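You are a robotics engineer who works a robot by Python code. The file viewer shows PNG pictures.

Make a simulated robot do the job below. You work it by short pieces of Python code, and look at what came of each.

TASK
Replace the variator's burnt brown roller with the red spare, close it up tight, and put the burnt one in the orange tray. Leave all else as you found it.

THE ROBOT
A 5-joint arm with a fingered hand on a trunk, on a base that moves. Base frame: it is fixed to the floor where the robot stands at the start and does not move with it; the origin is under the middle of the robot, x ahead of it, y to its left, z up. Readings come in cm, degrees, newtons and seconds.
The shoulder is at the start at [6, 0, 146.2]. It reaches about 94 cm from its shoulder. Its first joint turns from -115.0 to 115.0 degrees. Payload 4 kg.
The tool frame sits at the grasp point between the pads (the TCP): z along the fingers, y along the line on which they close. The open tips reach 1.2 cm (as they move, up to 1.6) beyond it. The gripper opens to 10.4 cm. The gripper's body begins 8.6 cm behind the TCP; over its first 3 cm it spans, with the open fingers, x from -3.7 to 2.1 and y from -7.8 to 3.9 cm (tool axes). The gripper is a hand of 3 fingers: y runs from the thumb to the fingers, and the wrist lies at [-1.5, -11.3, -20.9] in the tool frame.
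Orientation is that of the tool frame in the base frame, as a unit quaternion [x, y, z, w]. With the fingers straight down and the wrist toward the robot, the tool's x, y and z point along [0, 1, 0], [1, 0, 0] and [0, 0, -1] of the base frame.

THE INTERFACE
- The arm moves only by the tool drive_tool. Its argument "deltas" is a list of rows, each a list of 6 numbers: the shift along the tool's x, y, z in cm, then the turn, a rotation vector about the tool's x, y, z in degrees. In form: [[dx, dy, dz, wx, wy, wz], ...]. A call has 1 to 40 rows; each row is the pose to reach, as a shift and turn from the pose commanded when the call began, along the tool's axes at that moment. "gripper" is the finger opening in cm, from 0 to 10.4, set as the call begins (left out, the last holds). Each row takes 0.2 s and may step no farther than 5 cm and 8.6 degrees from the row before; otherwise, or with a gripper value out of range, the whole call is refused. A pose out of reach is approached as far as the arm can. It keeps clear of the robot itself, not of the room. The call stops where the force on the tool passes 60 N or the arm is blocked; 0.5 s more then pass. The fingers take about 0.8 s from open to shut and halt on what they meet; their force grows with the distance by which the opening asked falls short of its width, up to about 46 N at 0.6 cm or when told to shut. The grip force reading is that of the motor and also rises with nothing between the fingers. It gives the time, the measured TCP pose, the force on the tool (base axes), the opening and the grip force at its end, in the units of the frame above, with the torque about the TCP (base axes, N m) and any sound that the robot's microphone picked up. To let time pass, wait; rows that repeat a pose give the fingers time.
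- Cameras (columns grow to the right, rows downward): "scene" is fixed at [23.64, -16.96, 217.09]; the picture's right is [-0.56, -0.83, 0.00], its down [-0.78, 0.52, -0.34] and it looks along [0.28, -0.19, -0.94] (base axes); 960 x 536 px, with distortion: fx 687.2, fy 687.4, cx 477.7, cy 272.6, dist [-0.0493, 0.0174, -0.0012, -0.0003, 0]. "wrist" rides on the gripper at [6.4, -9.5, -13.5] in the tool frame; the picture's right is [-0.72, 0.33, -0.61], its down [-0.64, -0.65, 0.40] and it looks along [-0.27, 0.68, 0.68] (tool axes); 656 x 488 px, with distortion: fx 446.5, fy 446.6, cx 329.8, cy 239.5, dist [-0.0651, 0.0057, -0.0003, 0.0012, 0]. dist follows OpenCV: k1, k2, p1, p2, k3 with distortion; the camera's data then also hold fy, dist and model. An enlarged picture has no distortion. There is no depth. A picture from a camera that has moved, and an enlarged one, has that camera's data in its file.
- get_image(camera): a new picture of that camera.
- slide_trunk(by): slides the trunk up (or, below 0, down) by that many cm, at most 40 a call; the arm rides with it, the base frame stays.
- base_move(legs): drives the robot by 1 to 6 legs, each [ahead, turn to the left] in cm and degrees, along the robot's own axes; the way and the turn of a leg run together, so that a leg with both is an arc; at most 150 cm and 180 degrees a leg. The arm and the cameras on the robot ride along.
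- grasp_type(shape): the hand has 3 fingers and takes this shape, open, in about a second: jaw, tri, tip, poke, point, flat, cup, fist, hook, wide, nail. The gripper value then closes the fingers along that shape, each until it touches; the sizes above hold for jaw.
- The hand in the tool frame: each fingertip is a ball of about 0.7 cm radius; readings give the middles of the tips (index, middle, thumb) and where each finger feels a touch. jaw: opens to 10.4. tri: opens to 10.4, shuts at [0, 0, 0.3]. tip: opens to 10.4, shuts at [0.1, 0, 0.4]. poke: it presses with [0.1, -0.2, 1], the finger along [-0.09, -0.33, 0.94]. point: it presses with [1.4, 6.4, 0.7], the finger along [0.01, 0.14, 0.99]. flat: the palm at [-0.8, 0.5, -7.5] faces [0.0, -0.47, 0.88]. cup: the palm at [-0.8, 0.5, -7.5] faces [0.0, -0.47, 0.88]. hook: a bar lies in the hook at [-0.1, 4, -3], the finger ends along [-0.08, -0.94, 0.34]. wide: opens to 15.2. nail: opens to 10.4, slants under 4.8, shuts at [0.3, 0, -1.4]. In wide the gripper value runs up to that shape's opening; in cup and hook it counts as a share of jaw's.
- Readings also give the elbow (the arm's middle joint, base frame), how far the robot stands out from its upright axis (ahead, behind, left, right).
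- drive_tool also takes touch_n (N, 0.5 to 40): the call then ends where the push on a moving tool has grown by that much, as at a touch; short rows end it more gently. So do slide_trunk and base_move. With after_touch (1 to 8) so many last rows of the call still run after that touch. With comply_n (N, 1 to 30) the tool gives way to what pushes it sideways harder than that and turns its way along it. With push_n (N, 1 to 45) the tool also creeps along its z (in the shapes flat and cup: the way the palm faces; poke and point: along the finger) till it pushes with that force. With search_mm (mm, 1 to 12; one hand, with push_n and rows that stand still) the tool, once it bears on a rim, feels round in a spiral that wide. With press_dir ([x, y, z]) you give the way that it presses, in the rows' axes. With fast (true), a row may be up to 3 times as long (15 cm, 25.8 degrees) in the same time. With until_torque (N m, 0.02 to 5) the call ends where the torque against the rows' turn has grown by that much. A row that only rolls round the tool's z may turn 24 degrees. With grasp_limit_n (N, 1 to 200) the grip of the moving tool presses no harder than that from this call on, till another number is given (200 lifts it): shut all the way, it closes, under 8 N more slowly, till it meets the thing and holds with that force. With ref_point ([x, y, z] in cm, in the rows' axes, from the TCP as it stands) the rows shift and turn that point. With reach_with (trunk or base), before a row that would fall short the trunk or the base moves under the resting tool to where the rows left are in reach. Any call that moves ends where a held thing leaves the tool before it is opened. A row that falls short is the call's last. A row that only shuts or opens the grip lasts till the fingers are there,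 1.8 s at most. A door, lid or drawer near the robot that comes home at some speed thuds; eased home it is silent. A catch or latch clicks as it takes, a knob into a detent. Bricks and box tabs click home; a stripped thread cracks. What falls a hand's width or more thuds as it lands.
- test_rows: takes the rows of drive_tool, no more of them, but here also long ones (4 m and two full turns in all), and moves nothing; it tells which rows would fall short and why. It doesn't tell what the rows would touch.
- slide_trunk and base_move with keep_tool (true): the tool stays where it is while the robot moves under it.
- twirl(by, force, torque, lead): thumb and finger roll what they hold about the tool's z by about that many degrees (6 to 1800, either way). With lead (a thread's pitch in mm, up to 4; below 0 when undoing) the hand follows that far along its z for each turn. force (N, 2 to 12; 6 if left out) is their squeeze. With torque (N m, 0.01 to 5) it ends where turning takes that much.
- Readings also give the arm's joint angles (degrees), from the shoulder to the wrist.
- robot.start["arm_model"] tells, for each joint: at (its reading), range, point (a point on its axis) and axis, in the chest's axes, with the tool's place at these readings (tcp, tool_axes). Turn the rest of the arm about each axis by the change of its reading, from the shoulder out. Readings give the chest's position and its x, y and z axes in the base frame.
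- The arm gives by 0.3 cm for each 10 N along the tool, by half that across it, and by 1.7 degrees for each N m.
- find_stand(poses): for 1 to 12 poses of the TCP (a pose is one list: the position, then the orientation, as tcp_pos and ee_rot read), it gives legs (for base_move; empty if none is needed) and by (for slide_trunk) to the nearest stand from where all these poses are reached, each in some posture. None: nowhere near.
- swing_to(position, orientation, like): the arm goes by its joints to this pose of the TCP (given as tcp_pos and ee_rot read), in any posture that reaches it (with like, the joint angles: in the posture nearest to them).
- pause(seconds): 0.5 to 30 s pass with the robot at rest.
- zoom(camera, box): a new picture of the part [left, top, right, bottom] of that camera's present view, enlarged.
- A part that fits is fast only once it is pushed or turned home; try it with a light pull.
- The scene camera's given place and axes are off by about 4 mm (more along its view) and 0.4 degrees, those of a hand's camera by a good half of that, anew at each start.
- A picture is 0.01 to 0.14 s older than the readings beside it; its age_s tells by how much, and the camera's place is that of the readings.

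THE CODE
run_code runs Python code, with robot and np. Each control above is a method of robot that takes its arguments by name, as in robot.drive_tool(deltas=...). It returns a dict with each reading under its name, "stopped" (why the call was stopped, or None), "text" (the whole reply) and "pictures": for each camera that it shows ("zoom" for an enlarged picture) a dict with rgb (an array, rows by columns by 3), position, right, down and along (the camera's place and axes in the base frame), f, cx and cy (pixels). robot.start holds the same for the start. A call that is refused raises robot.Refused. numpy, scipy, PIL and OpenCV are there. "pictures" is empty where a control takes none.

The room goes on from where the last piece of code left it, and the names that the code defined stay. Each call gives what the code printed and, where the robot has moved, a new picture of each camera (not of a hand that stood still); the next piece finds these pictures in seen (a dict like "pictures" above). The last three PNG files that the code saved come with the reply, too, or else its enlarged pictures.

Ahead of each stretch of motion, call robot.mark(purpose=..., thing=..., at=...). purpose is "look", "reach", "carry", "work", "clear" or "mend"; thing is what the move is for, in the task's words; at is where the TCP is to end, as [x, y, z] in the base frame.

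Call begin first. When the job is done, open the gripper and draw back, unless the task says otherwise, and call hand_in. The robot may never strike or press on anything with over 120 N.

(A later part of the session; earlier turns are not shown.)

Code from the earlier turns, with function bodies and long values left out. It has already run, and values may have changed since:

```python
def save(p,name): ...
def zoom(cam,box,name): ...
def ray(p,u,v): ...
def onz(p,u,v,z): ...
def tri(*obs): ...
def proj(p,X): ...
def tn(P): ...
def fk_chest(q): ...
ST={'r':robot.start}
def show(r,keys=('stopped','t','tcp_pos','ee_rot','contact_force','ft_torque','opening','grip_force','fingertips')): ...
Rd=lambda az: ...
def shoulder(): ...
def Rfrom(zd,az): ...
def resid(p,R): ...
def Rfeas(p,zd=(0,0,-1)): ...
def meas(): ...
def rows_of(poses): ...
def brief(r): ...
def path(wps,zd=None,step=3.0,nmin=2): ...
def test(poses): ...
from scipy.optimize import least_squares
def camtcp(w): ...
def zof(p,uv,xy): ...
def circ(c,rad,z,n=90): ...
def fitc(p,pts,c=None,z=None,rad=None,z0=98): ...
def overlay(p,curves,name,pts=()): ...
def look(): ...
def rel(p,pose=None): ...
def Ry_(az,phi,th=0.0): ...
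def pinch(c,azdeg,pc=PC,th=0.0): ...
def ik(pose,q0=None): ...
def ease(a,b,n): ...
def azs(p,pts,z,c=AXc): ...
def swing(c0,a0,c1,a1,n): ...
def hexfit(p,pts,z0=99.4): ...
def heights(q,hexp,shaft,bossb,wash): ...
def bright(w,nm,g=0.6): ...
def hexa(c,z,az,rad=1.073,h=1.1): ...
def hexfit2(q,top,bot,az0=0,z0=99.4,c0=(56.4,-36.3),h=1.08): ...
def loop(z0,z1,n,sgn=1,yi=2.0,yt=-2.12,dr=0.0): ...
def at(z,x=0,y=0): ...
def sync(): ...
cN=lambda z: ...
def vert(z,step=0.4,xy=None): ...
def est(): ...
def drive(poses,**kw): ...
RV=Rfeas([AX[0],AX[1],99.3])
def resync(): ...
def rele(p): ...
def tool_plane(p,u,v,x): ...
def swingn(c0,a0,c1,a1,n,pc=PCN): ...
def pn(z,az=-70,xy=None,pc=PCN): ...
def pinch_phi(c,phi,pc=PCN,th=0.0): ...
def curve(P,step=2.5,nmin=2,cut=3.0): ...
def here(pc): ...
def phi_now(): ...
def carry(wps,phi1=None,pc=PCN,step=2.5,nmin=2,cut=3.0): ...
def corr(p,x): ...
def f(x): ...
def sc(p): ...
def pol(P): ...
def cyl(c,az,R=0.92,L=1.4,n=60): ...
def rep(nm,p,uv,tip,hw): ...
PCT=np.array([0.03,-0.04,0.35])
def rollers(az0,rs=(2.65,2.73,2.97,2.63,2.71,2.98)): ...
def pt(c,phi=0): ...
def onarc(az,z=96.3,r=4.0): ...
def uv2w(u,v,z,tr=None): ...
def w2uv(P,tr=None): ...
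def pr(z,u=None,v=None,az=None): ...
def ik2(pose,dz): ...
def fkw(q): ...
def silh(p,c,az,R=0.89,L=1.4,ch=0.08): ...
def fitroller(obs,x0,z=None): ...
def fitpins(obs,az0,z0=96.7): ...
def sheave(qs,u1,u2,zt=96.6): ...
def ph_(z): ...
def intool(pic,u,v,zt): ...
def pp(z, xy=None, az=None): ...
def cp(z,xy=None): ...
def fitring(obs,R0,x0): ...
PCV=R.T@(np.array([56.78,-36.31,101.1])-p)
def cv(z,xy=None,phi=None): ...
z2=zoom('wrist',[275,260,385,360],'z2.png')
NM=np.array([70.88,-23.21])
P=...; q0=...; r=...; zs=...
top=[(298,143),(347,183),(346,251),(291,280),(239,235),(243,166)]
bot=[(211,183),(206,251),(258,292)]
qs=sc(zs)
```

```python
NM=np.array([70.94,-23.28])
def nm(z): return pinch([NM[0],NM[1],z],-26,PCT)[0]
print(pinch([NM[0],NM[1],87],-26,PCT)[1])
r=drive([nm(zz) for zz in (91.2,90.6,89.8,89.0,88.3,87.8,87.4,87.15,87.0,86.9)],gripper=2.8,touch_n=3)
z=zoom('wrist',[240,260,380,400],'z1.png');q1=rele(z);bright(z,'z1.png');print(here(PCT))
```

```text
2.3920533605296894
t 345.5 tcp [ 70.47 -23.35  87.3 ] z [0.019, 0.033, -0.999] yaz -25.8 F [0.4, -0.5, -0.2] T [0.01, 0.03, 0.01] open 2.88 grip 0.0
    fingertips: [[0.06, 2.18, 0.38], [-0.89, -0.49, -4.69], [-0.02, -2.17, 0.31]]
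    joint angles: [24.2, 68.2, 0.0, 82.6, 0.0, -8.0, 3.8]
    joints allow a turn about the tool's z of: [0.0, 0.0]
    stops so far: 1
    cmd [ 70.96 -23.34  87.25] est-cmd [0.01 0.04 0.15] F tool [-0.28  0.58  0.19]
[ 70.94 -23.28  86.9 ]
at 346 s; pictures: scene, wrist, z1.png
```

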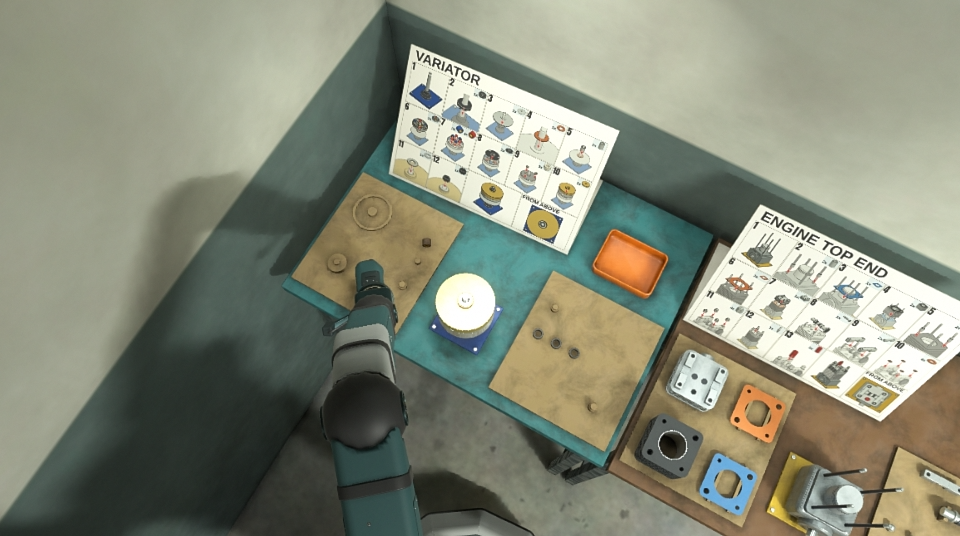

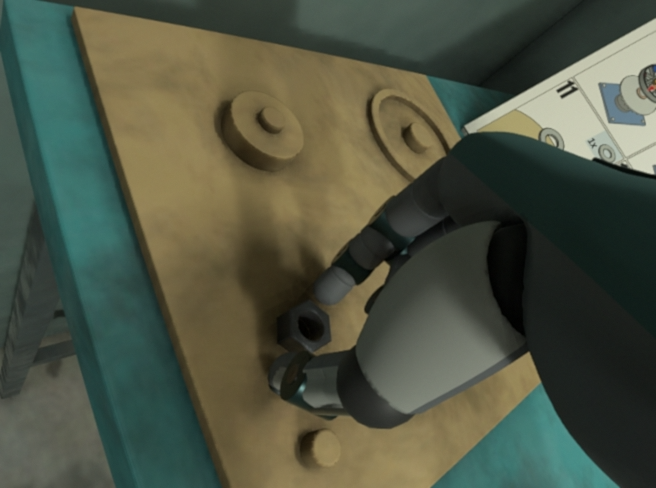

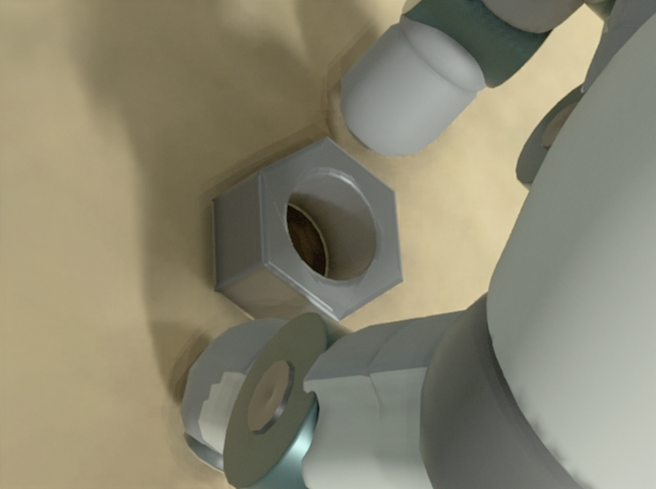

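```python
top=[(328,137),(396,190),(403,281),(337,320),(266,264),(260,171)];bot=[(212,199),(215,291)]
x,e=hexfit2(q1,top,bot,az0=4.5,z0=87.25,c0=NM);print(x,e)
p,R=est();print('nut top centre in tool',R.T@(x[:3]-p),'mid',R.T@(x[:3]-[0,0,0.35]-p))
```

```text
[ 70.95 -23.2   87.27   3.68] 2.0
nut top centre in tool [ 0.08 -0.05  0.14] mid [ 0.06 -0.06  0.49]
at 346 s; pictures: none, as the robot has not moved
```

```python
r=drive([nm(86.8),nm(86.76)],touch_n=2.5)
r=drive([ST['cmd']],gripper=0,grasp_limit_n=12)
if r['grip_force']<9: r=drive([ST['cmd']]*3)
z=zoom('wrist',[240,260,380,400],'z1.png');q1=rele(z);bright(z,'z1.png');print(here(PCT))
```

```text
t 346.1 tcp [ 70.6  -23.25  87.15] z [0.019, 0.033, -0.999] yaz -25.8 F [0.0, -0.6, -0.5] T [0.02, 0.01, -0.01] open 2.88 grip 0.1
    fingertips: [[0.06, 2.18, 0.38], [-0.89, -0.49, -4.69], [-0.02, -2.17, 0.31]]
    joint angles: [24.2, 68.4, 0.0, 82.5, 0.0, -8.1, 3.8]
    joints allow a turn about the tool's z of: [0.0, 0.0]
    stops so far: 1
    cmd [ 70.96 -23.34  87.11] est-cmd [-0.01  0.04  0.14] F tool [-0.56  0.26  0.48]
t 347.2 tcp [ 70.6  -23.26  87.15] z [0.019, 0.033, -0.999] yaz -25.8 F [-0.2, 0.0, -1.0] T [0.03, -0.02, -0.01] open 1.57 grip 12.1
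    mean force: [0.22, 0.08, 0.05]
    fingertips: [[0.14, 1.38, 0.38], [-0.88, -0.37, -4.9], [-0.02, -1.43, 0.33]]
    touch: [[0.11, 0.98, 0.42], -, [0.09, -1.11, 0.3]]
    joint angles: [24.2, 68.4, 0.0, 82.5, 0.0, -8.1, 3.8]
    joints allow a turn about the tool's z of: [0.0, 0.0]
    stops so far: 1
    cmd [ 70.96 -23.34  87.11] est-cmd [-0.01  0.04  0.14] F tool [ 0.17  0.16 -0.04]
[ 70.94 -23.28  86.76]
at 347 s; pictures: scene, wrist, z1.png
```

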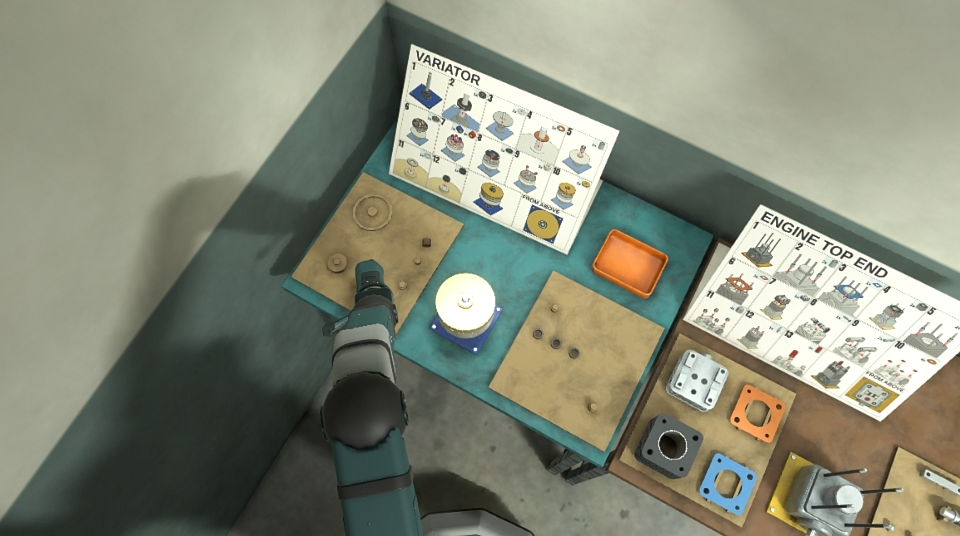

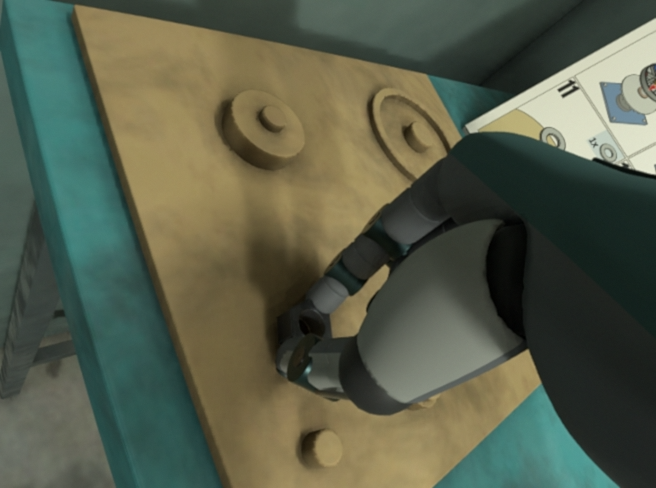

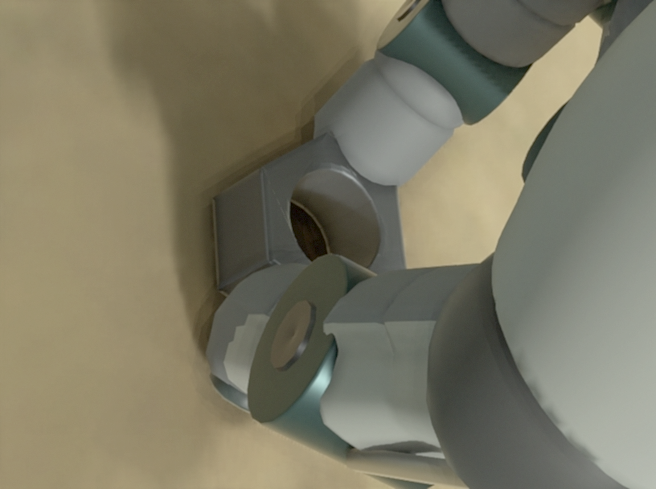

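```python
PNT=np.array([0.08,-0.05,0.0])  # nut's top centre in the tool
phn=phi_now();SXY=np.array([56.46,-36.33])
def nt(z,xy=None,phi=None): xy=SXY if xy is None else xy;return pinch_phi([xy[0],xy[1],z],phn if phi is None else phi,PNT)
robot.mark(purpose='carry',thing='nut',at=nt(99.93)[0].tolist())
g=here(PNT)
P=carry([[g[0],g[1],96],[65,-28.6,102.8],[SXY[0],SXY[1],102.8],[SXY[0],SXY[1],101.3]],phi1=phn,pc=PNT,step=2.2,cut=2.5)
for p,R in P: c=p+R@PNT;print(np.round(c,1),pol(c)[0],end=' | ')
r=drive(P)
z=zoom('wrist',[240,260,380,400],'z1.png');q1=rele(z);bright(z,'z1.png');print(here(PNT))
```

```text
[ 70.9 -23.2  87.3] 19.49 | [ 70.9 -23.2  87.9] 19.49 | [ 70.9 -23.2  88.8] 19.49 | [ 70.9 -23.2  90. ] 19.48 | [ 70.9 -23.3  91.5] 19.45 | [ 70.8 -23.4  93.2] 19.29 | [ 70.5 -23.7  95. ] 18.83 | [ 69.8 -24.3  96.8] 17.89 | [ 68.8 -25.2  98.4] 16.53 | [ 67.5 -26.3  99.9] 14.9 | [ 66.2 -27.5 101.1] 13.09 | [ 64.7 -28.9 102. ] 11.11 | [ 63.2 -30.2 102.5] 9.07 | [ 61.7 -31.6 102.8] 7.06 | [ 60.3 -32.8 102.8] 5.18 | [ 59.1 -34.  102.8] 3.48 | [ 58.  -35.  102.7] 2.01 | [ 57.1 -35.8 102.5] 0.8 | [ 56.5 -36.3 102.1] 0.04 | [ 56.5 -36.3 101.5] 0.04 | [ 56.5 -36.3 101.3] 0.04 | t 351.9 tcp [ 56.06 -36.68 101.3 ] z [0.025, 0.033, -0.999] yaz -43.3 F [0.4, -0.4, -0.7] T [0.0, -0.02, -0.01] open 1.49 grip 12.2
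    fingertips: [[0.14, 1.38, 0.38], [-0.79, -0.29, -5.76], [0.0, -1.39, 0.25]]
    touch: [[0.13, 1.05, 0.36], -, [0.04, -0.88, 0.37]]
    joint angles: [41.7, 42.8, 0.0, 105.8, 0.0, -5.4, 3.8]
    joints allow a turn about the tool's z of: [0.0, 0.0]
    stops so far: 1
    cmd [ 56.44 -36.42 101.3 ] est-cmd [-0.05 -0.03  0.07] F tool [-0.04  0.57  0.7 ]
[ 56.46 -36.33 101.3 ]
at 352 s; pictures: scene, wrist, z1.png
```

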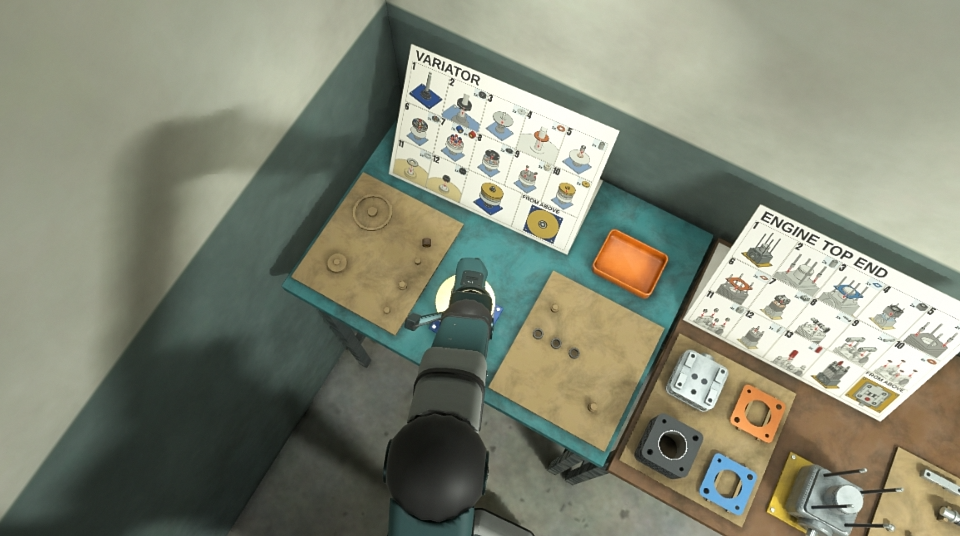

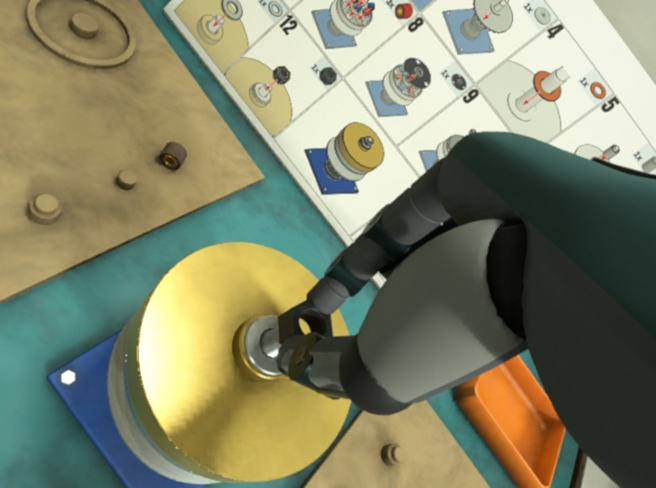

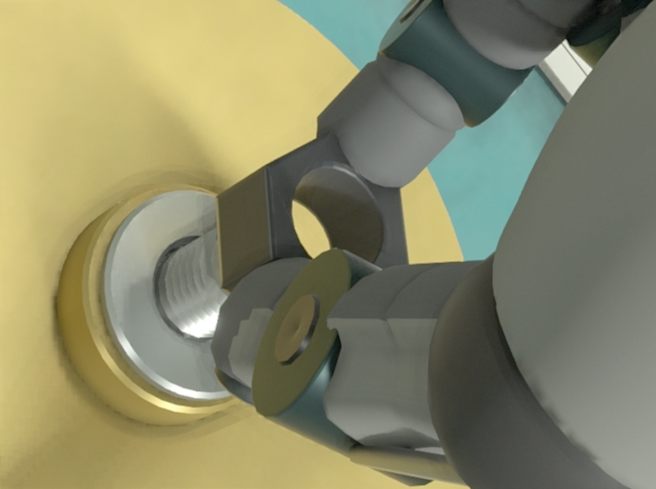

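```python
p,R=est()
top=[(334,132),(265,166),(273,259)];bot=[(216,195),(220,288)]
x,e=hexfit2(q1,top+[(400,184)],bot,az0=-13,z0=101.35,c0=SXY);print(x,e,'in tool',R.T@(x[:3]-p))
bo=[(292,200),(300,177),(325,165),(352,172),(375,197),(384,232),(378,260),(296,230)]
for zz in (101.3,101.4,101.5): print('bore',fitc(q1,bo,z=zz))
wo=[(112,275),(122,225),(155,198),(195,190),(122,330),(155,375),(200,392)]
print('washer',fitc(q1,wo,z=98.27),fitc(q1,[(154,280),(162,252),(185,237),(160,308),(178,333)],z=98.27,rad=0.7))
print('cover',fitc(q1,[(57,300),(68,255),(100,218),(70,360),(115,408),(170,425)],z=97.2,rad=1.52))
```

```text
[ 56.42 -36.34 101.38 -12.79] 2.0 in tool [ 0.1  -0.05 -0.01]
bore (array([ 56.46, -36.4 ]), 101.3, 0.637, 0.022)
bore (array([ 56.44, -36.33]), 101.4, 0.632, 0.022)
bore (array([ 56.42, -36.25]), 101.5, 0.627, 0.022)
washer (array([ 56.48, -36.37]), 98.27, 1.299, 0.035) (array([ 56.48, -36.37]), 98.27, 0.7, 0.014)
cover (array([ 56.49, -36.41]), 97.2, 1.52, 0.046)
at 352 s; pictures: none, as the robot has not moved
```

```python
SXY=np.array([56.49,-36.35])
r=drive([nt(zz) for zz in (101.0,100.75,100.5,100.3,100.1,99.95,99.8,99.68)],touch_n=3)
z=zoom('wrist',[240,260,380,400],'z1.png');q1=rele(z);bright(z,'z1.png');print(here(PNT))
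```

```text
t 354.4 tcp [ 56.11 -36.55  99.86] z [0.026, 0.031, -0.999] yaz -43.3 F [-0.2, -0.8, 0.8] T [0.02, 0.0, 0.01] open 1.34 grip 12.0
    fingertips: [[0.14, 1.38, 0.38], [-0.79, -0.29, -5.76], [0.3, -1.52, 0.28]]
    touch: [[0.11, 0.99, 0.42], -, [0.07, -0.92, 0.31]]
    joint angles: [41.7, 44.7, 0.0, 105.3, 0.0, -6.9, 3.8]
    joints allow a turn about the tool's z of: [0.0, 0.0]
    stops so far: 1
    stopped in row 8: the force on the tool changed by as much as was asked; the commanded pose now lies on the row's line, as far along as the tool got
    cmd [ 56.47 -36.44  99.99] est-cmd [-0.03 -0.05  0.  ] F tool [-0.68  0.4  -0.83]
[ 56.49 -36.35 100.  ]
at 354 s; pictures: scene, wrist, z1.png
```

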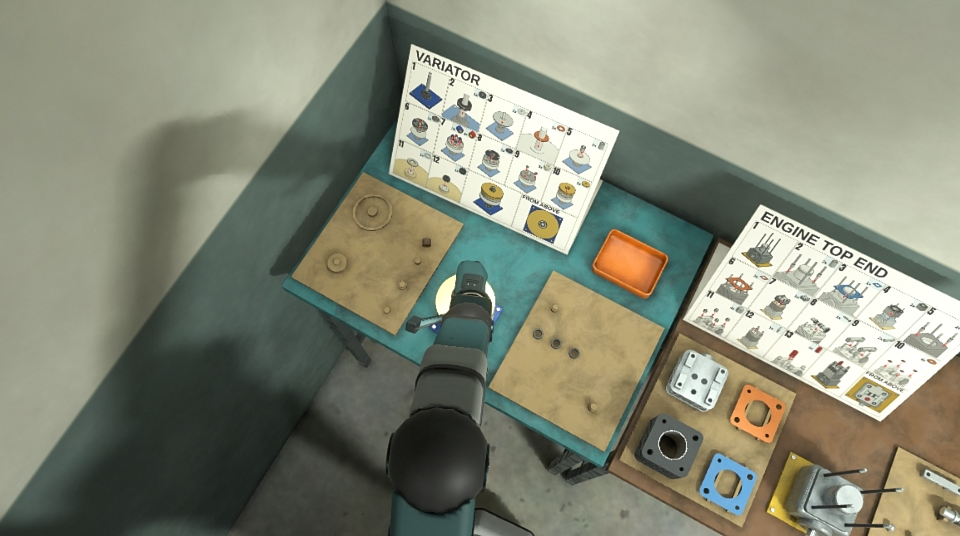

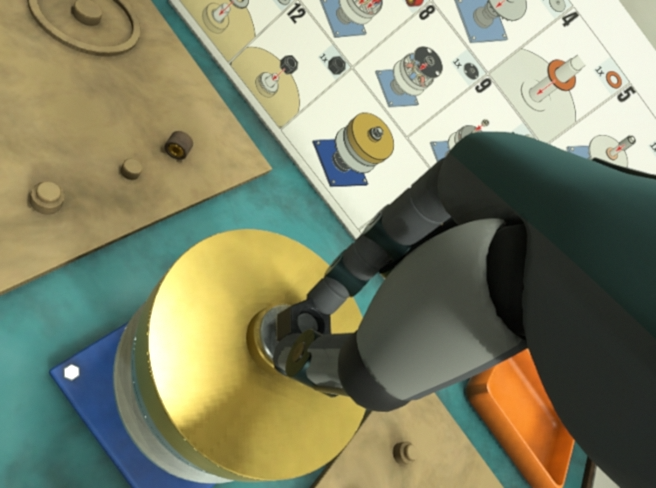

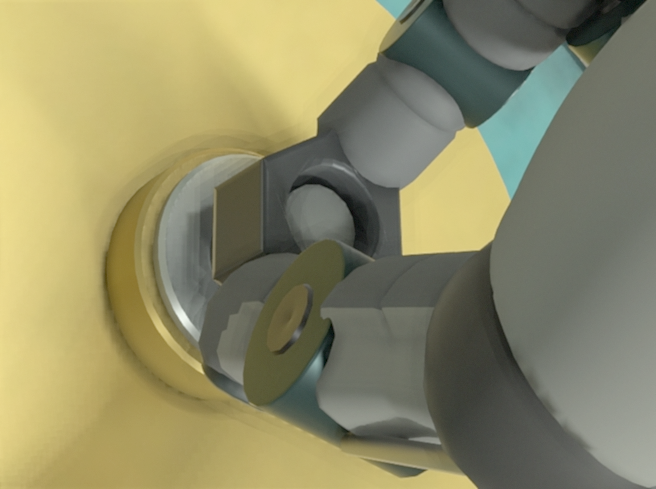

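```python
PCX=np.array([0.09,-0.04,0.36])
c0=here(PCX);print(c0)
def azn(): R=ST['cmd'][1];return np.degrees(np.arctan2(R[1,1],R[0,1]))
a0=azn();c1=c0+[0,0,-0.14]
robot.mark(purpose='work',thing='nut (start the thread)',at=pinch(c1,-75,PCX)[0][0].tolist())
P=[pinch(c0+(c1-c0)*min(1,2.5*u),a0+(-75-a0)*u,PCX)[0] for u in ease(0,1,10)]
r=drive(P+[P[-1]]*2,until_torque=0.15)
z=zoom('wrist',[240,260,380,400],'z1.png');q1=rele(z);bright(z,'z1.png');print(here(PCX))
```

```text
[ 56.51 -36.34  99.64]
t 356.9 tcp [ 55.8 -36.6  99.7] z [0.471, 0.128, -0.873] yaz -75.1 F [0.5, 0.8, 2.9] T [0.04, 0.01, 0.03] open 1.35 grip 12.8
    mean force: [0.64, 1.62, 2.42]
    fingertips: [[0.16, 1.3, 0.38], [-0.79, -0.29, -5.76], [0.0, -1.47, 0.23]]
    touch: [[0.09, 0.88, 0.47], -, [0.09, -1.03, 0.32]]
    joint angles: [43.6, 45.8, 0.0, 113.6, 0.0, -25.2, 43.0]
    joints allow a turn about the tool's z of: [0.0, 0.0]
    stops so far: 1
    cmd [ 56.28 -36.44  99.77] est-cmd [-0.04 -0.12  0.03] F tool [ 2.09 -1.4  -1.61]
[ 56.51 -36.34  99.5 ]
at 357 s; pictures: scene, wrist, z1.png
```

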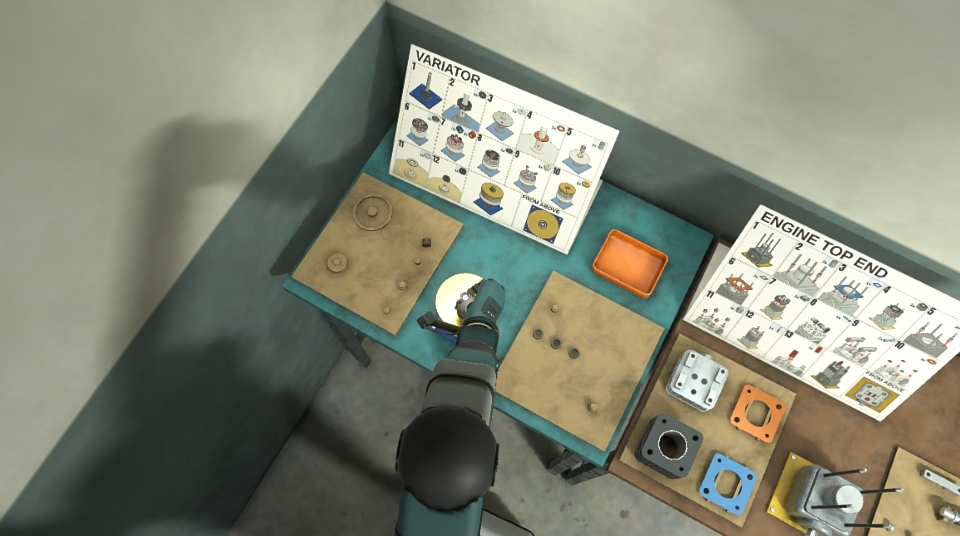

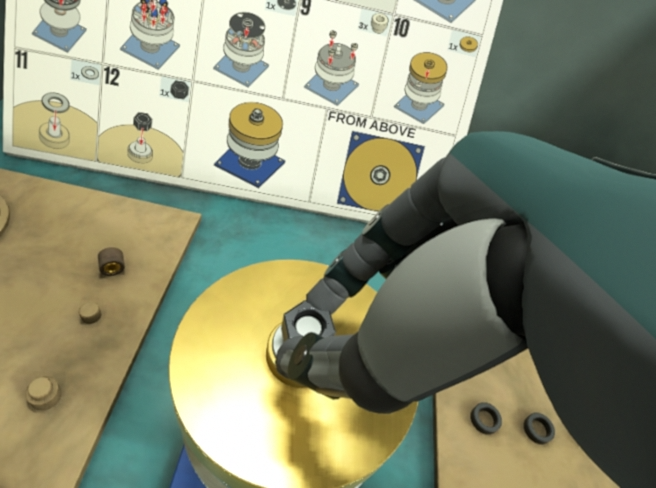

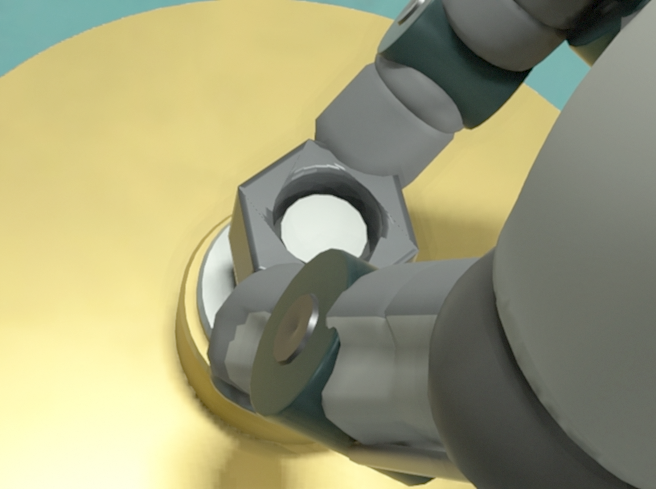

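```python
def sw(c0,a0,c1,a1,n): return [pinch(np.array(c0)+(np.array(c1)-np.array(c0))*u,a0+(a1-a0)*u,PCX)[0] for u in ease(0,1,n)]
top=[(310,139),(238,188),(398,175),(419,254),(256,270)]
print(hexfit2(q1,top,[],az0=-45,z0=99.9,c0=SXY))
cN=np.array([56.49,-36.33,99.45])
r=drive([ST['cmd']],gripper=2.7)
r=drive(sw(here(PCX),azn(),cN,-15,14))
z=zoom('wrist',[240,260,380,400],'z1.png');q1=rele(z);bright(z,'z1.png')
```

```text
(array([ 56.39, -36.39,  99.9 , -42.91]), 2.4)
t 358.2 tcp [ 55.92 -36.46  99.65] z [0.471, 0.128, -0.873] yaz -75.1 F [-0.6, 0.1, -0.1] T [0.0, -0.02, 0.0] open 2.59 grip 0.2
    mean force: [0.28, 0.07, 0.88]
    fingertips: [[0.04, 2.12, 0.39], [-0.91, -0.36, -4.85], [0.01, -2.1, 0.35]]
    joint angles: [43.6, 45.9, 0.0, 113.6, 0.0, -25.1, 42.9]
    joints allow a turn about the tool's z of: [0.0, 0.0]
    stops so far: 1
    cmd [ 56.28 -36.44  99.77] est-cmd [-0.1  -0.07 -0.11] F tool [ 0.68  0.   -0.63]
t 361.4 tcp [ 56.25 -36.36  99.62] z [-0.084, -0.311, -0.947] yaz -14.7 F [0.9, 0.5, 0.3] T [0.06, 0.01, -0.02] open 2.63 grip 0.1
    fingertips: [[0.04, 2.12, 0.39], [-0.92, -0.42, -4.73], [0.01, -2.1, 0.35]]
    joint angles: [39.5, 44.8, 0.0, 107.3, 0.0, -12.9, -29.5]
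    joints allow a turn about the tool's z of: [0.0, 0.0]
    stops so far: 1
    cmd [ 56.54 -36.31  99.82] est-cmd [-0.   -0.12 -0.06] F tool [ 0.58  0.74 -0.51]
at 361 s; pictures: scene, wrist, z1.png
```

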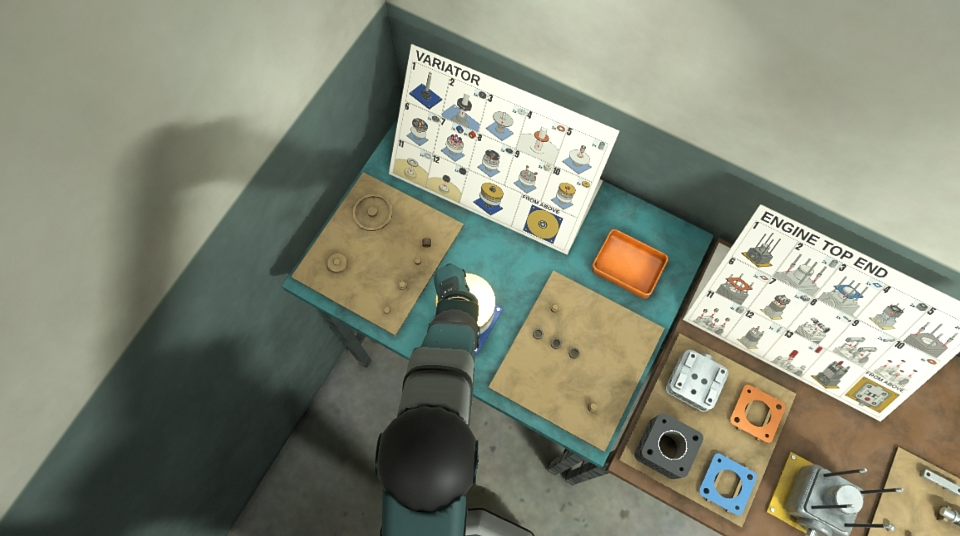

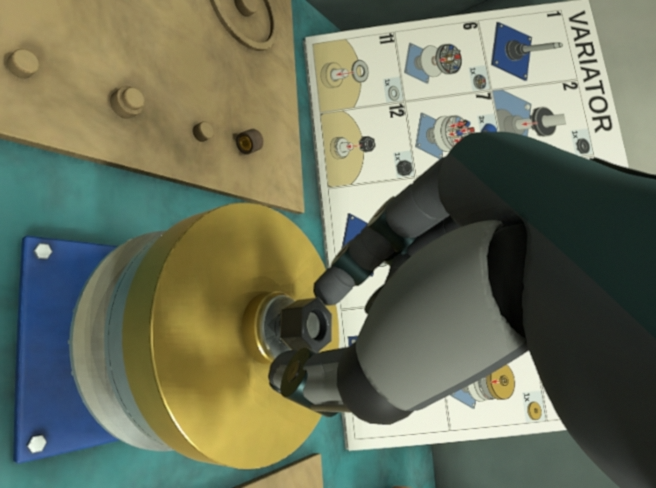

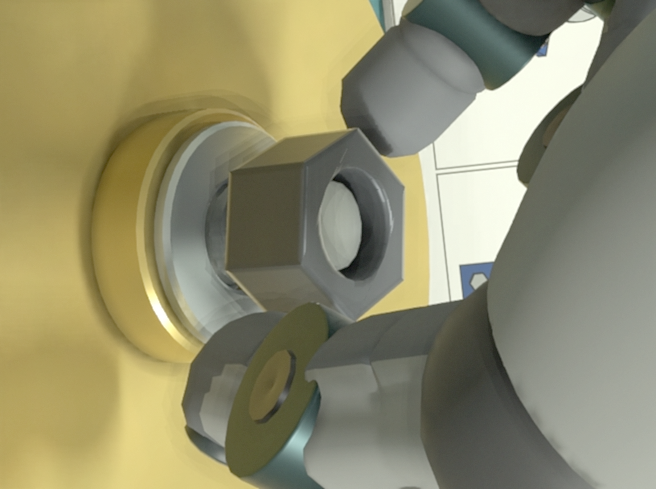

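```python
top=[(358,128),(404,185),(404,279),(354,320),(302,264),(303,163)];bot=[(229,171),(226,270)]
print(hexfit2(q1,top,bot,az0=-45,z0=99.9,c0=SXY))
r=drive([ST['cmd']],gripper=0,grasp_limit_n=11)
c1=cN+[0,0,-0.1]
P=[pinch(cN+(c1-cN)*min(1,3*u),-15-60*u,PCX)[0] for u in ease(0,1,16)]
r=drive(P+[P[-1]]*2,until_torque=0.15)
z=zoom('wrist',[240,260,380,400],'z1.png');q1=rele(z);bright(z,'z1.png');print(here(PCX))
```

```text
(array([ 56.49, -36.35,  99.96, -41.59]), 1.5)
t 362.7 tcp [ 56.25 -36.36  99.58] z [-0.085, -0.31, -0.947] yaz -14.9 F [0.2, 0.0, -0.4] T [0.0, -0.02, 0.0] open 1.42 grip 10.7
    mean force: [0.18, -0.09, 0.17]
    fingertips: [[-0.01, 1.41, 0.42], [-0.83, -0.34, -5.11], [0.01, -1.47, 0.31]]
    touch: [[0.05, 0.97, 0.47], -, [0.06, -0.99, 0.32]]
    joint angles: [39.5, 44.9, 0.0, 107.3, 0.0, -12.8, -29.4]
    joints allow a turn about the tool's z of: [0.0, 0.0]
    stops so far: 1
    cmd [ 56.54 -36.31  99.82] est-cmd [-0.06 -0.07 -0.18] F tool [-0.09  0.2  -0.15]
t 366.5 tcp [ 55.9  -36.49  99.39] z [0.47, 0.125, -0.874] yaz -75.0 F [-2.5, 0.3, 1.3] T [0.01, 0.05, 0.0] open 1.44 grip 10.9
    mean force: [-2.03, 0.78, 0.98]
    fingertips: [[-0.01, 1.41, 0.42], [-0.83, -0.18, -5.94], [0.01, -1.47, 0.31]]
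    touch: [[0.01, 0.87, 0.45], -, [-0.01, -0.98, 0.33]]
    joint angles: [43.5, 46.2, 0.0, 113.5, 0.0, -25.5, 42.7]
    joints allow a turn about the tool's z of: [0.0, 0.0]
    stops so far: 1
    cmd [ 56.25 -36.43  99.62] est-cmd [ 0.02 -0.03 -0.11] F tool [-1.06 -1.28 -1.71]
[ 56.49 -36.33  99.35]
at 367 s; pictures: scene, wrist, z1.png
```

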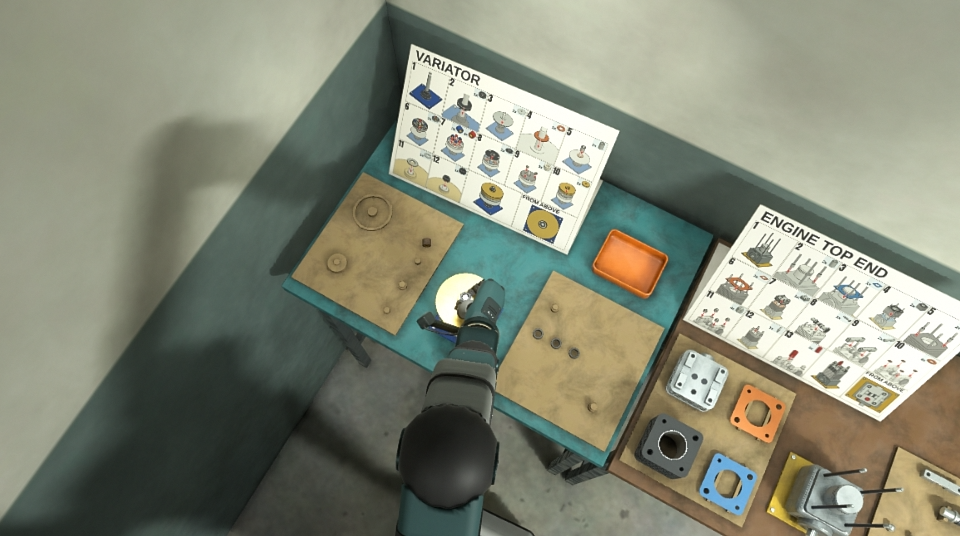

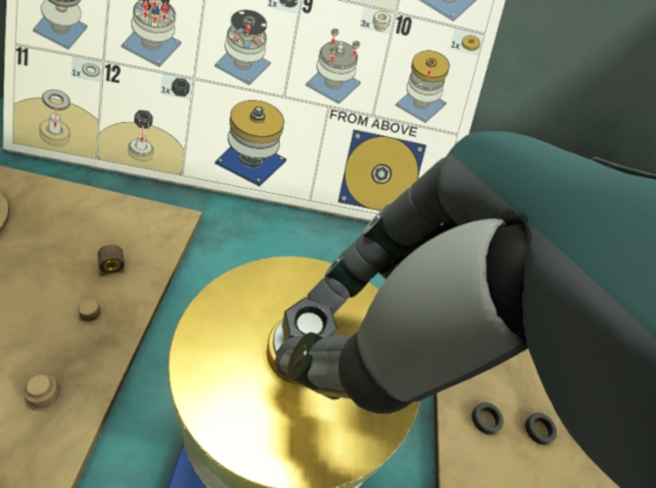

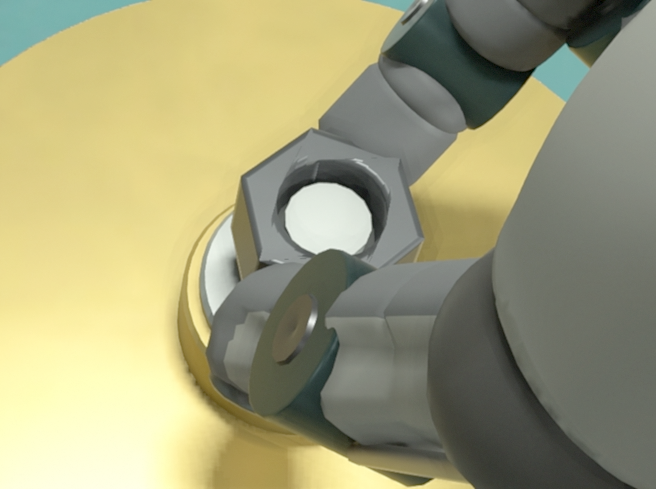

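```python
top=[(313,129),(241,176),(401,159),(424,237),(259,261)]
print(hexfit2(q1,top,[],az0=-45,z0=99.9,c0=SXY))
c=here(PCX)
P=[pinch(c+[0,0,dz],-75,PCX)[0] for dz in (0.1,0.2,0.26,0.26,0.26)]
r=drive(P)
z=zoom('wrist',[240,260,380,400],'z1.png');q1=rele(z);bright(z,'z1.png');print(here(PCX))
```

```text
(array([ 56.44, -36.32,  99.84, -40.97]), 2.3)
t 368.4 tcp [ 55.78 -36.51  99.56] z [0.468, 0.125, -0.875] yaz -74.8 F [-0.7, 1.6, 0.7] T [-0.01, 0.03, 0.01] open 1.41 grip 11.3
    mean force: [-0.22, 0.78, -0.07]
    fingertips: [[-0.02, 1.24, 0.41], [-0.83, -0.18, -5.94], [0.01, -1.47, 0.31]]
    touch: [[-0.02, 0.93, 0.4], -, [-0.01, -1.01, 0.33]]
    joint angles: [43.6, 45.8, 0.0, 113.7, 0.0, -25.2, 42.6]
    joints allow a turn about the tool's z of: [0.0, 0.0]
    stops so far: 1
    cmd [ 56.25 -36.43  99.88] est-cmd [-0.1  -0.07 -0.16] F tool [-0.04 -0.81  0.06]
[ 56.49 -36.33  99.61]
at 368 s; pictures: scene, wrist, z1.png
```

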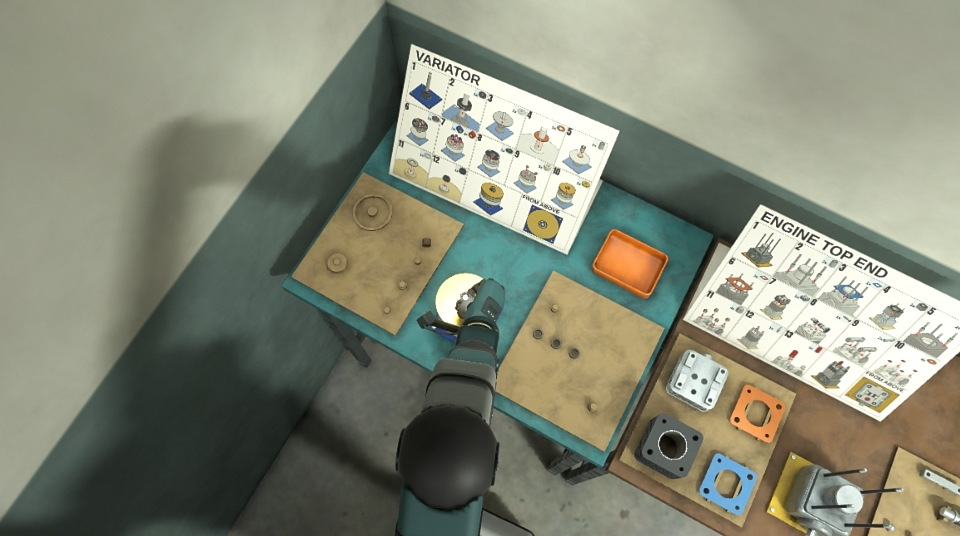

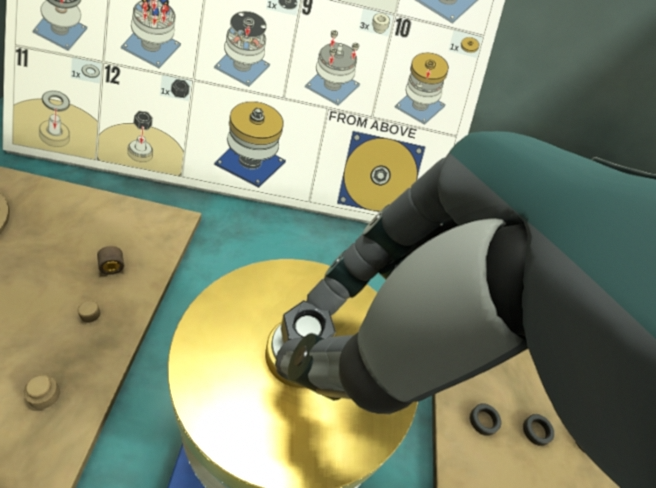

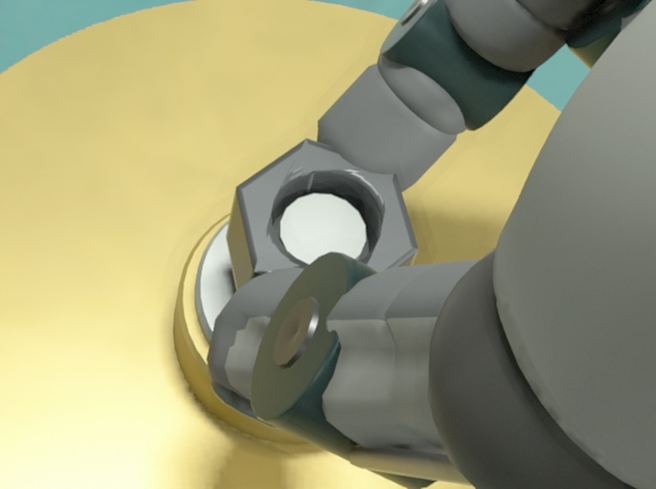

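```python
robot.mark(purpose='work',thing='nut (run it down)',at=at(99.3)[0].tolist())
r=drive([ST['cmd']],gripper=2.6)
aU=np.degrees(np.arctan2(RV[1,1],RV[0,1]))
P=sw(here(PCX),azn(),at(99.72)[0]+at(99.72)[1]@PCX,aU,8)+[at(99.72,1.2,-0.2)]
L=loop(99.72,99.62,1,sgn=-1)
r=drive(P+L+[at(99.62,0.9,0.2),at(99.62)])
z=zoom('wrist',[240,260,380,400],'z1.png');q1=rele(z);bright(z,'z1.png')
```

```text
t 370.2 tcp [ 55.9  -36.65  99.7 ] z [0.47, 0.125, -0.874] yaz -74.8 F [-0.3, 0.2, -0.6] T [0.02, 0.0, -0.01] open 2.63 grip 0.1
    mean force: [-0.3, 0.43, -1.28]
    fingertips: [[-0.02, 2.14, 0.44], [-0.94, -0.36, -4.7], [0.03, -2.05, 0.32]]
    joint angles: [43.6, 45.7, 0.0, 113.7, 0.0, -25.2, 42.7]
    joints allow a turn about the tool's z of: [0.0, 0.0]
    stops so far: 1
    cmd [ 56.25 -36.43  99.88] est-cmd [-0.05 -0.1  -0.05] F tool [-0.78 -0.49  1.03]
t 376.1 tcp [ 56.18 -36.45  99.48] z [-0.001, -0.003, -1.0] yaz -39.9 F [-0.9, 0.2, 0.0] T [0.0, -0.03, 0.0] open 2.42 grip 0.0
    fingertips: [[0.13, 2.0, 0.35], [-0.94, -0.36, -4.7], [0.03, -2.05, 0.32]]
    joint angles: [41.3, 45.2, 0.0, 105.0, 0.0, -7.3, -0.2]
    joints allow a turn about the tool's z of: [0.0, 0.0]
    stops so far: 1
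    cmd [ 56.5  -36.33  99.62] est-cmd [ 0.09 -0.07  0.04] F tool [-0.42 -0.82  0.  ]
at 376 s; pictures: scene, wrist, z1.png
```

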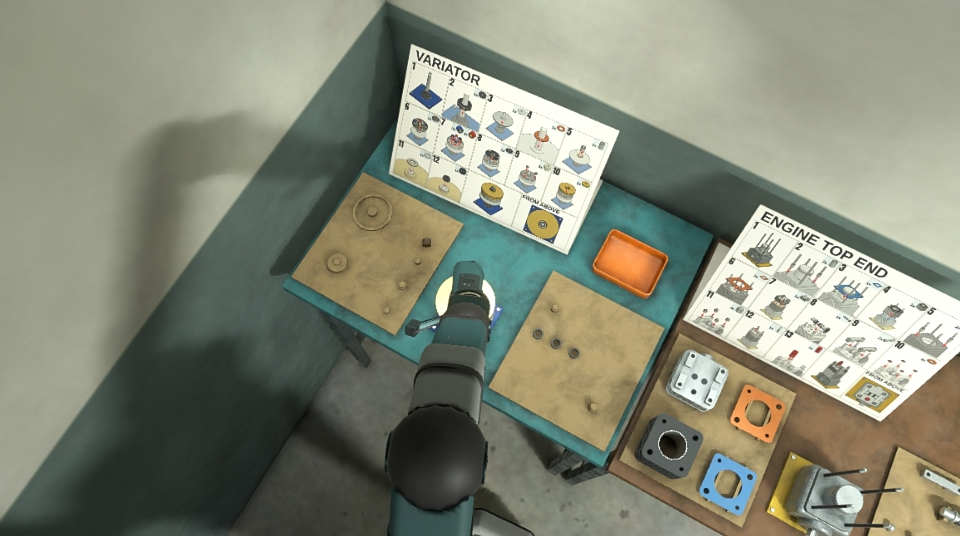

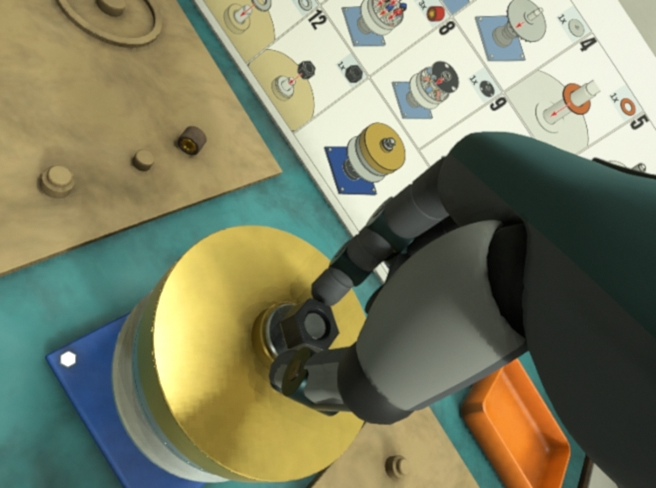

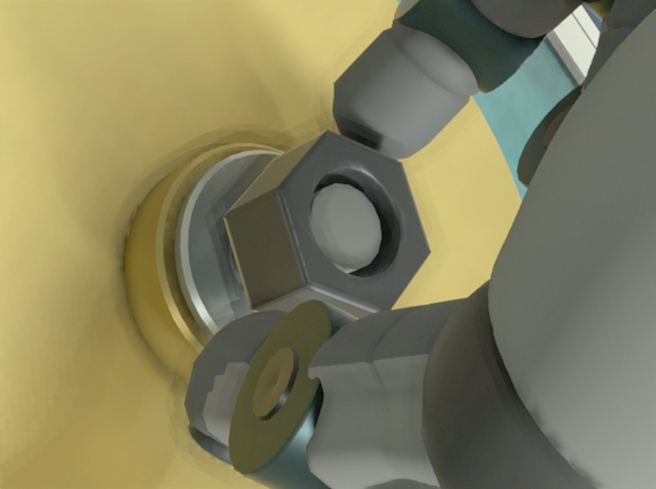

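```python
def nutz(q,top,shaft_pts,az0=0):
    c,_,_,e=fitc(q,shaft_pts,z=99.6,rad=0.492)
    def f(x):
        a=np.radians(x[1]+60*np.arange(6));T=np.stack([c[0]+1.073*np.cos(a),c[1]+1.073*np.sin(a),np.full(6,x[0])],1);U=proj(q,T);o=[]
        for u in top: d=U-np.array(u);o+=list(d[np.argmin(np.linalg.norm(d,axis=1))])
        return o
    best=min((least_squares(f,[99.6,a]) for a in (0,20,40)),key=lambda s:s.cost)
    print('shaft',c,'e',e,'nut top z %.2f corner az %.1f err %.1f'%(best.x[0],(best.x[1]+30)%60-30,np.abs(best.fun).max()));return best.x
x=nutz(q1,[(329,130),(401,162),(431,251),(279,189),(306,286)],[(311,215),(320,190),(340,183),(365,195),(381,228),(377,255),(358,269),(330,259)])
```

```text
shaft [ 56.58 -36.44] e 0.016 nut top z 99.79 corner az 7.9 err 1.7
at 376 s; pictures: none, as the robot has not moved
```

```python
r=drive([at(99.62,1.2,-0.2)]+loop(99.62,99.38,2,sgn=-1)+[at(99.38,0.9,0.2),at(99.38)])
z=zoom('wrist',[240,260,380,400],'z1.png');q1=rele(z);bright(z,'z1.png')
```

```text
t 383.6 tcp [ 56.09 -36.3   99.35] z [-0.002, -0.001, -1.0] yaz -39.8 F [-0.1, 0.5, -0.3] T [0.01, 0.0, -0.01] open 2.45 grip 0.0
    fingertips: [[0.0, 2.02, 0.37], [-0.94, -0.36, -4.7], [0.03, -2.05, 0.32]]
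    joint angles: [41.4, 45.5, 0.0, 105.2, 0.0, -7.7, -0.1]
    joints allow a turn about the tool's z of: [0.0, 0.0]
    stops so far: 1
    cmd [ 56.5  -36.33  99.38] est-cmd [-0.1  -0.03 -0.06] F tool [ 0.32 -0.4   0.3 ]
at 384 s; pictures: scene, wrist, z1.png
```

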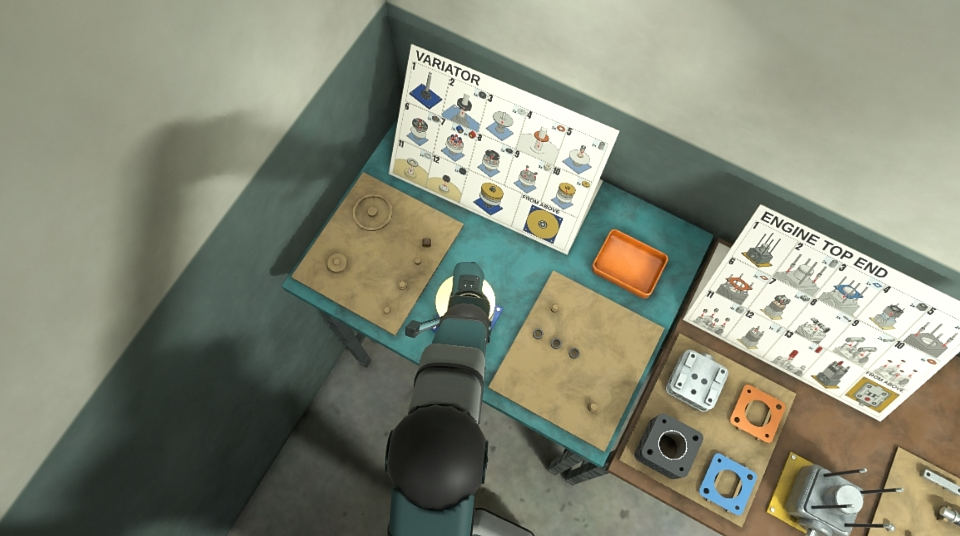

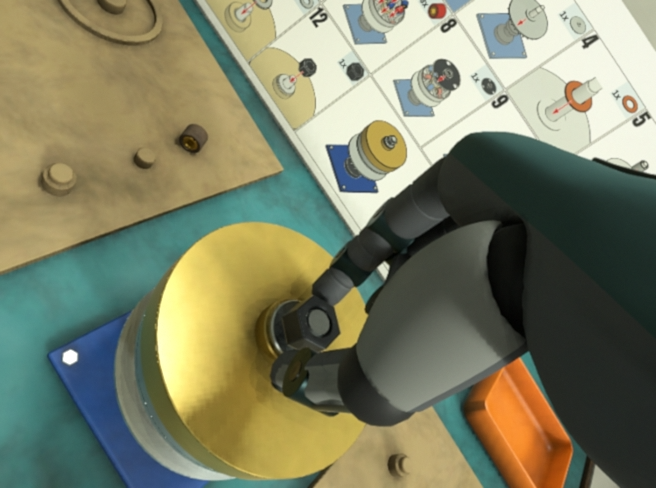

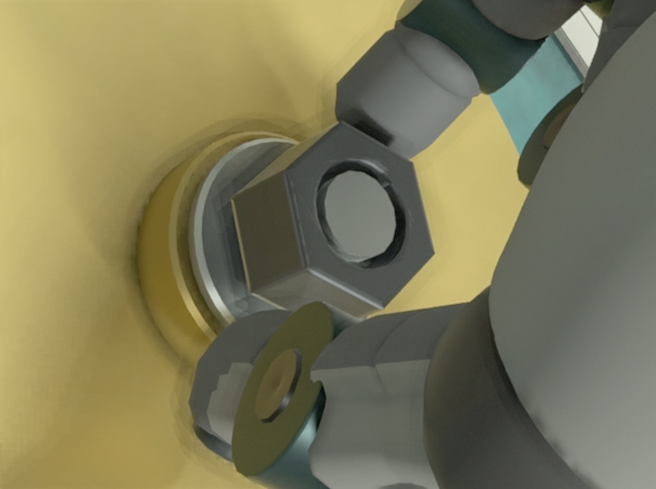

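```python
x=nutz(q1,[(341,121),(411,162),(435,255),(384,308),(306,268),(285,172)],[(324,205),(333,179),(355,170),(380,183),(396,215),(392,245),(372,261),(343,250)])
```

```text
shaft [ 56.41 -36.36] e 0.033 nut top z 99.62 corner az 1.5 err 2.1
at 384 s; pictures: none, as the robot has not moved
```

```python
r=drive([at(99.38,1.2,-0.2)]+loop(99.38,99.27,2,sgn=-1)+[at(99.27,0.9,0.2),at(99.27)])
z=zoom('wrist',[240,260,380,400],'z1.png');q1=rele(z);bright(z,'z1.png')
```

```text
t 391.2 tcp [ 56.06 -36.56  99.08] z [-0.002, -0.001, -1.0] yaz -39.8 F [-0.4, -1.0, -0.2] T [-0.01, 0.01, 0.02] open 2.51 grip 0.0
    fingertips: [[0.0, 2.02, 0.37], [-0.94, -0.36, -4.7], [0.03, -2.05, 0.32]]
    joint angles: [41.4, 45.8, 0.0, 104.9, 0.0, -7.6, -0.2]
    joints allow a turn about the tool's z of: [0.0, 0.0]
    stops so far: 1
    cmd [ 56.5  -36.33  99.27] est-cmd [-0.05 -0.08 -0.11] F tool [-1.02  0.33  0.2 ]
at 391 s; pictures: scene, wrist, z1.png
```

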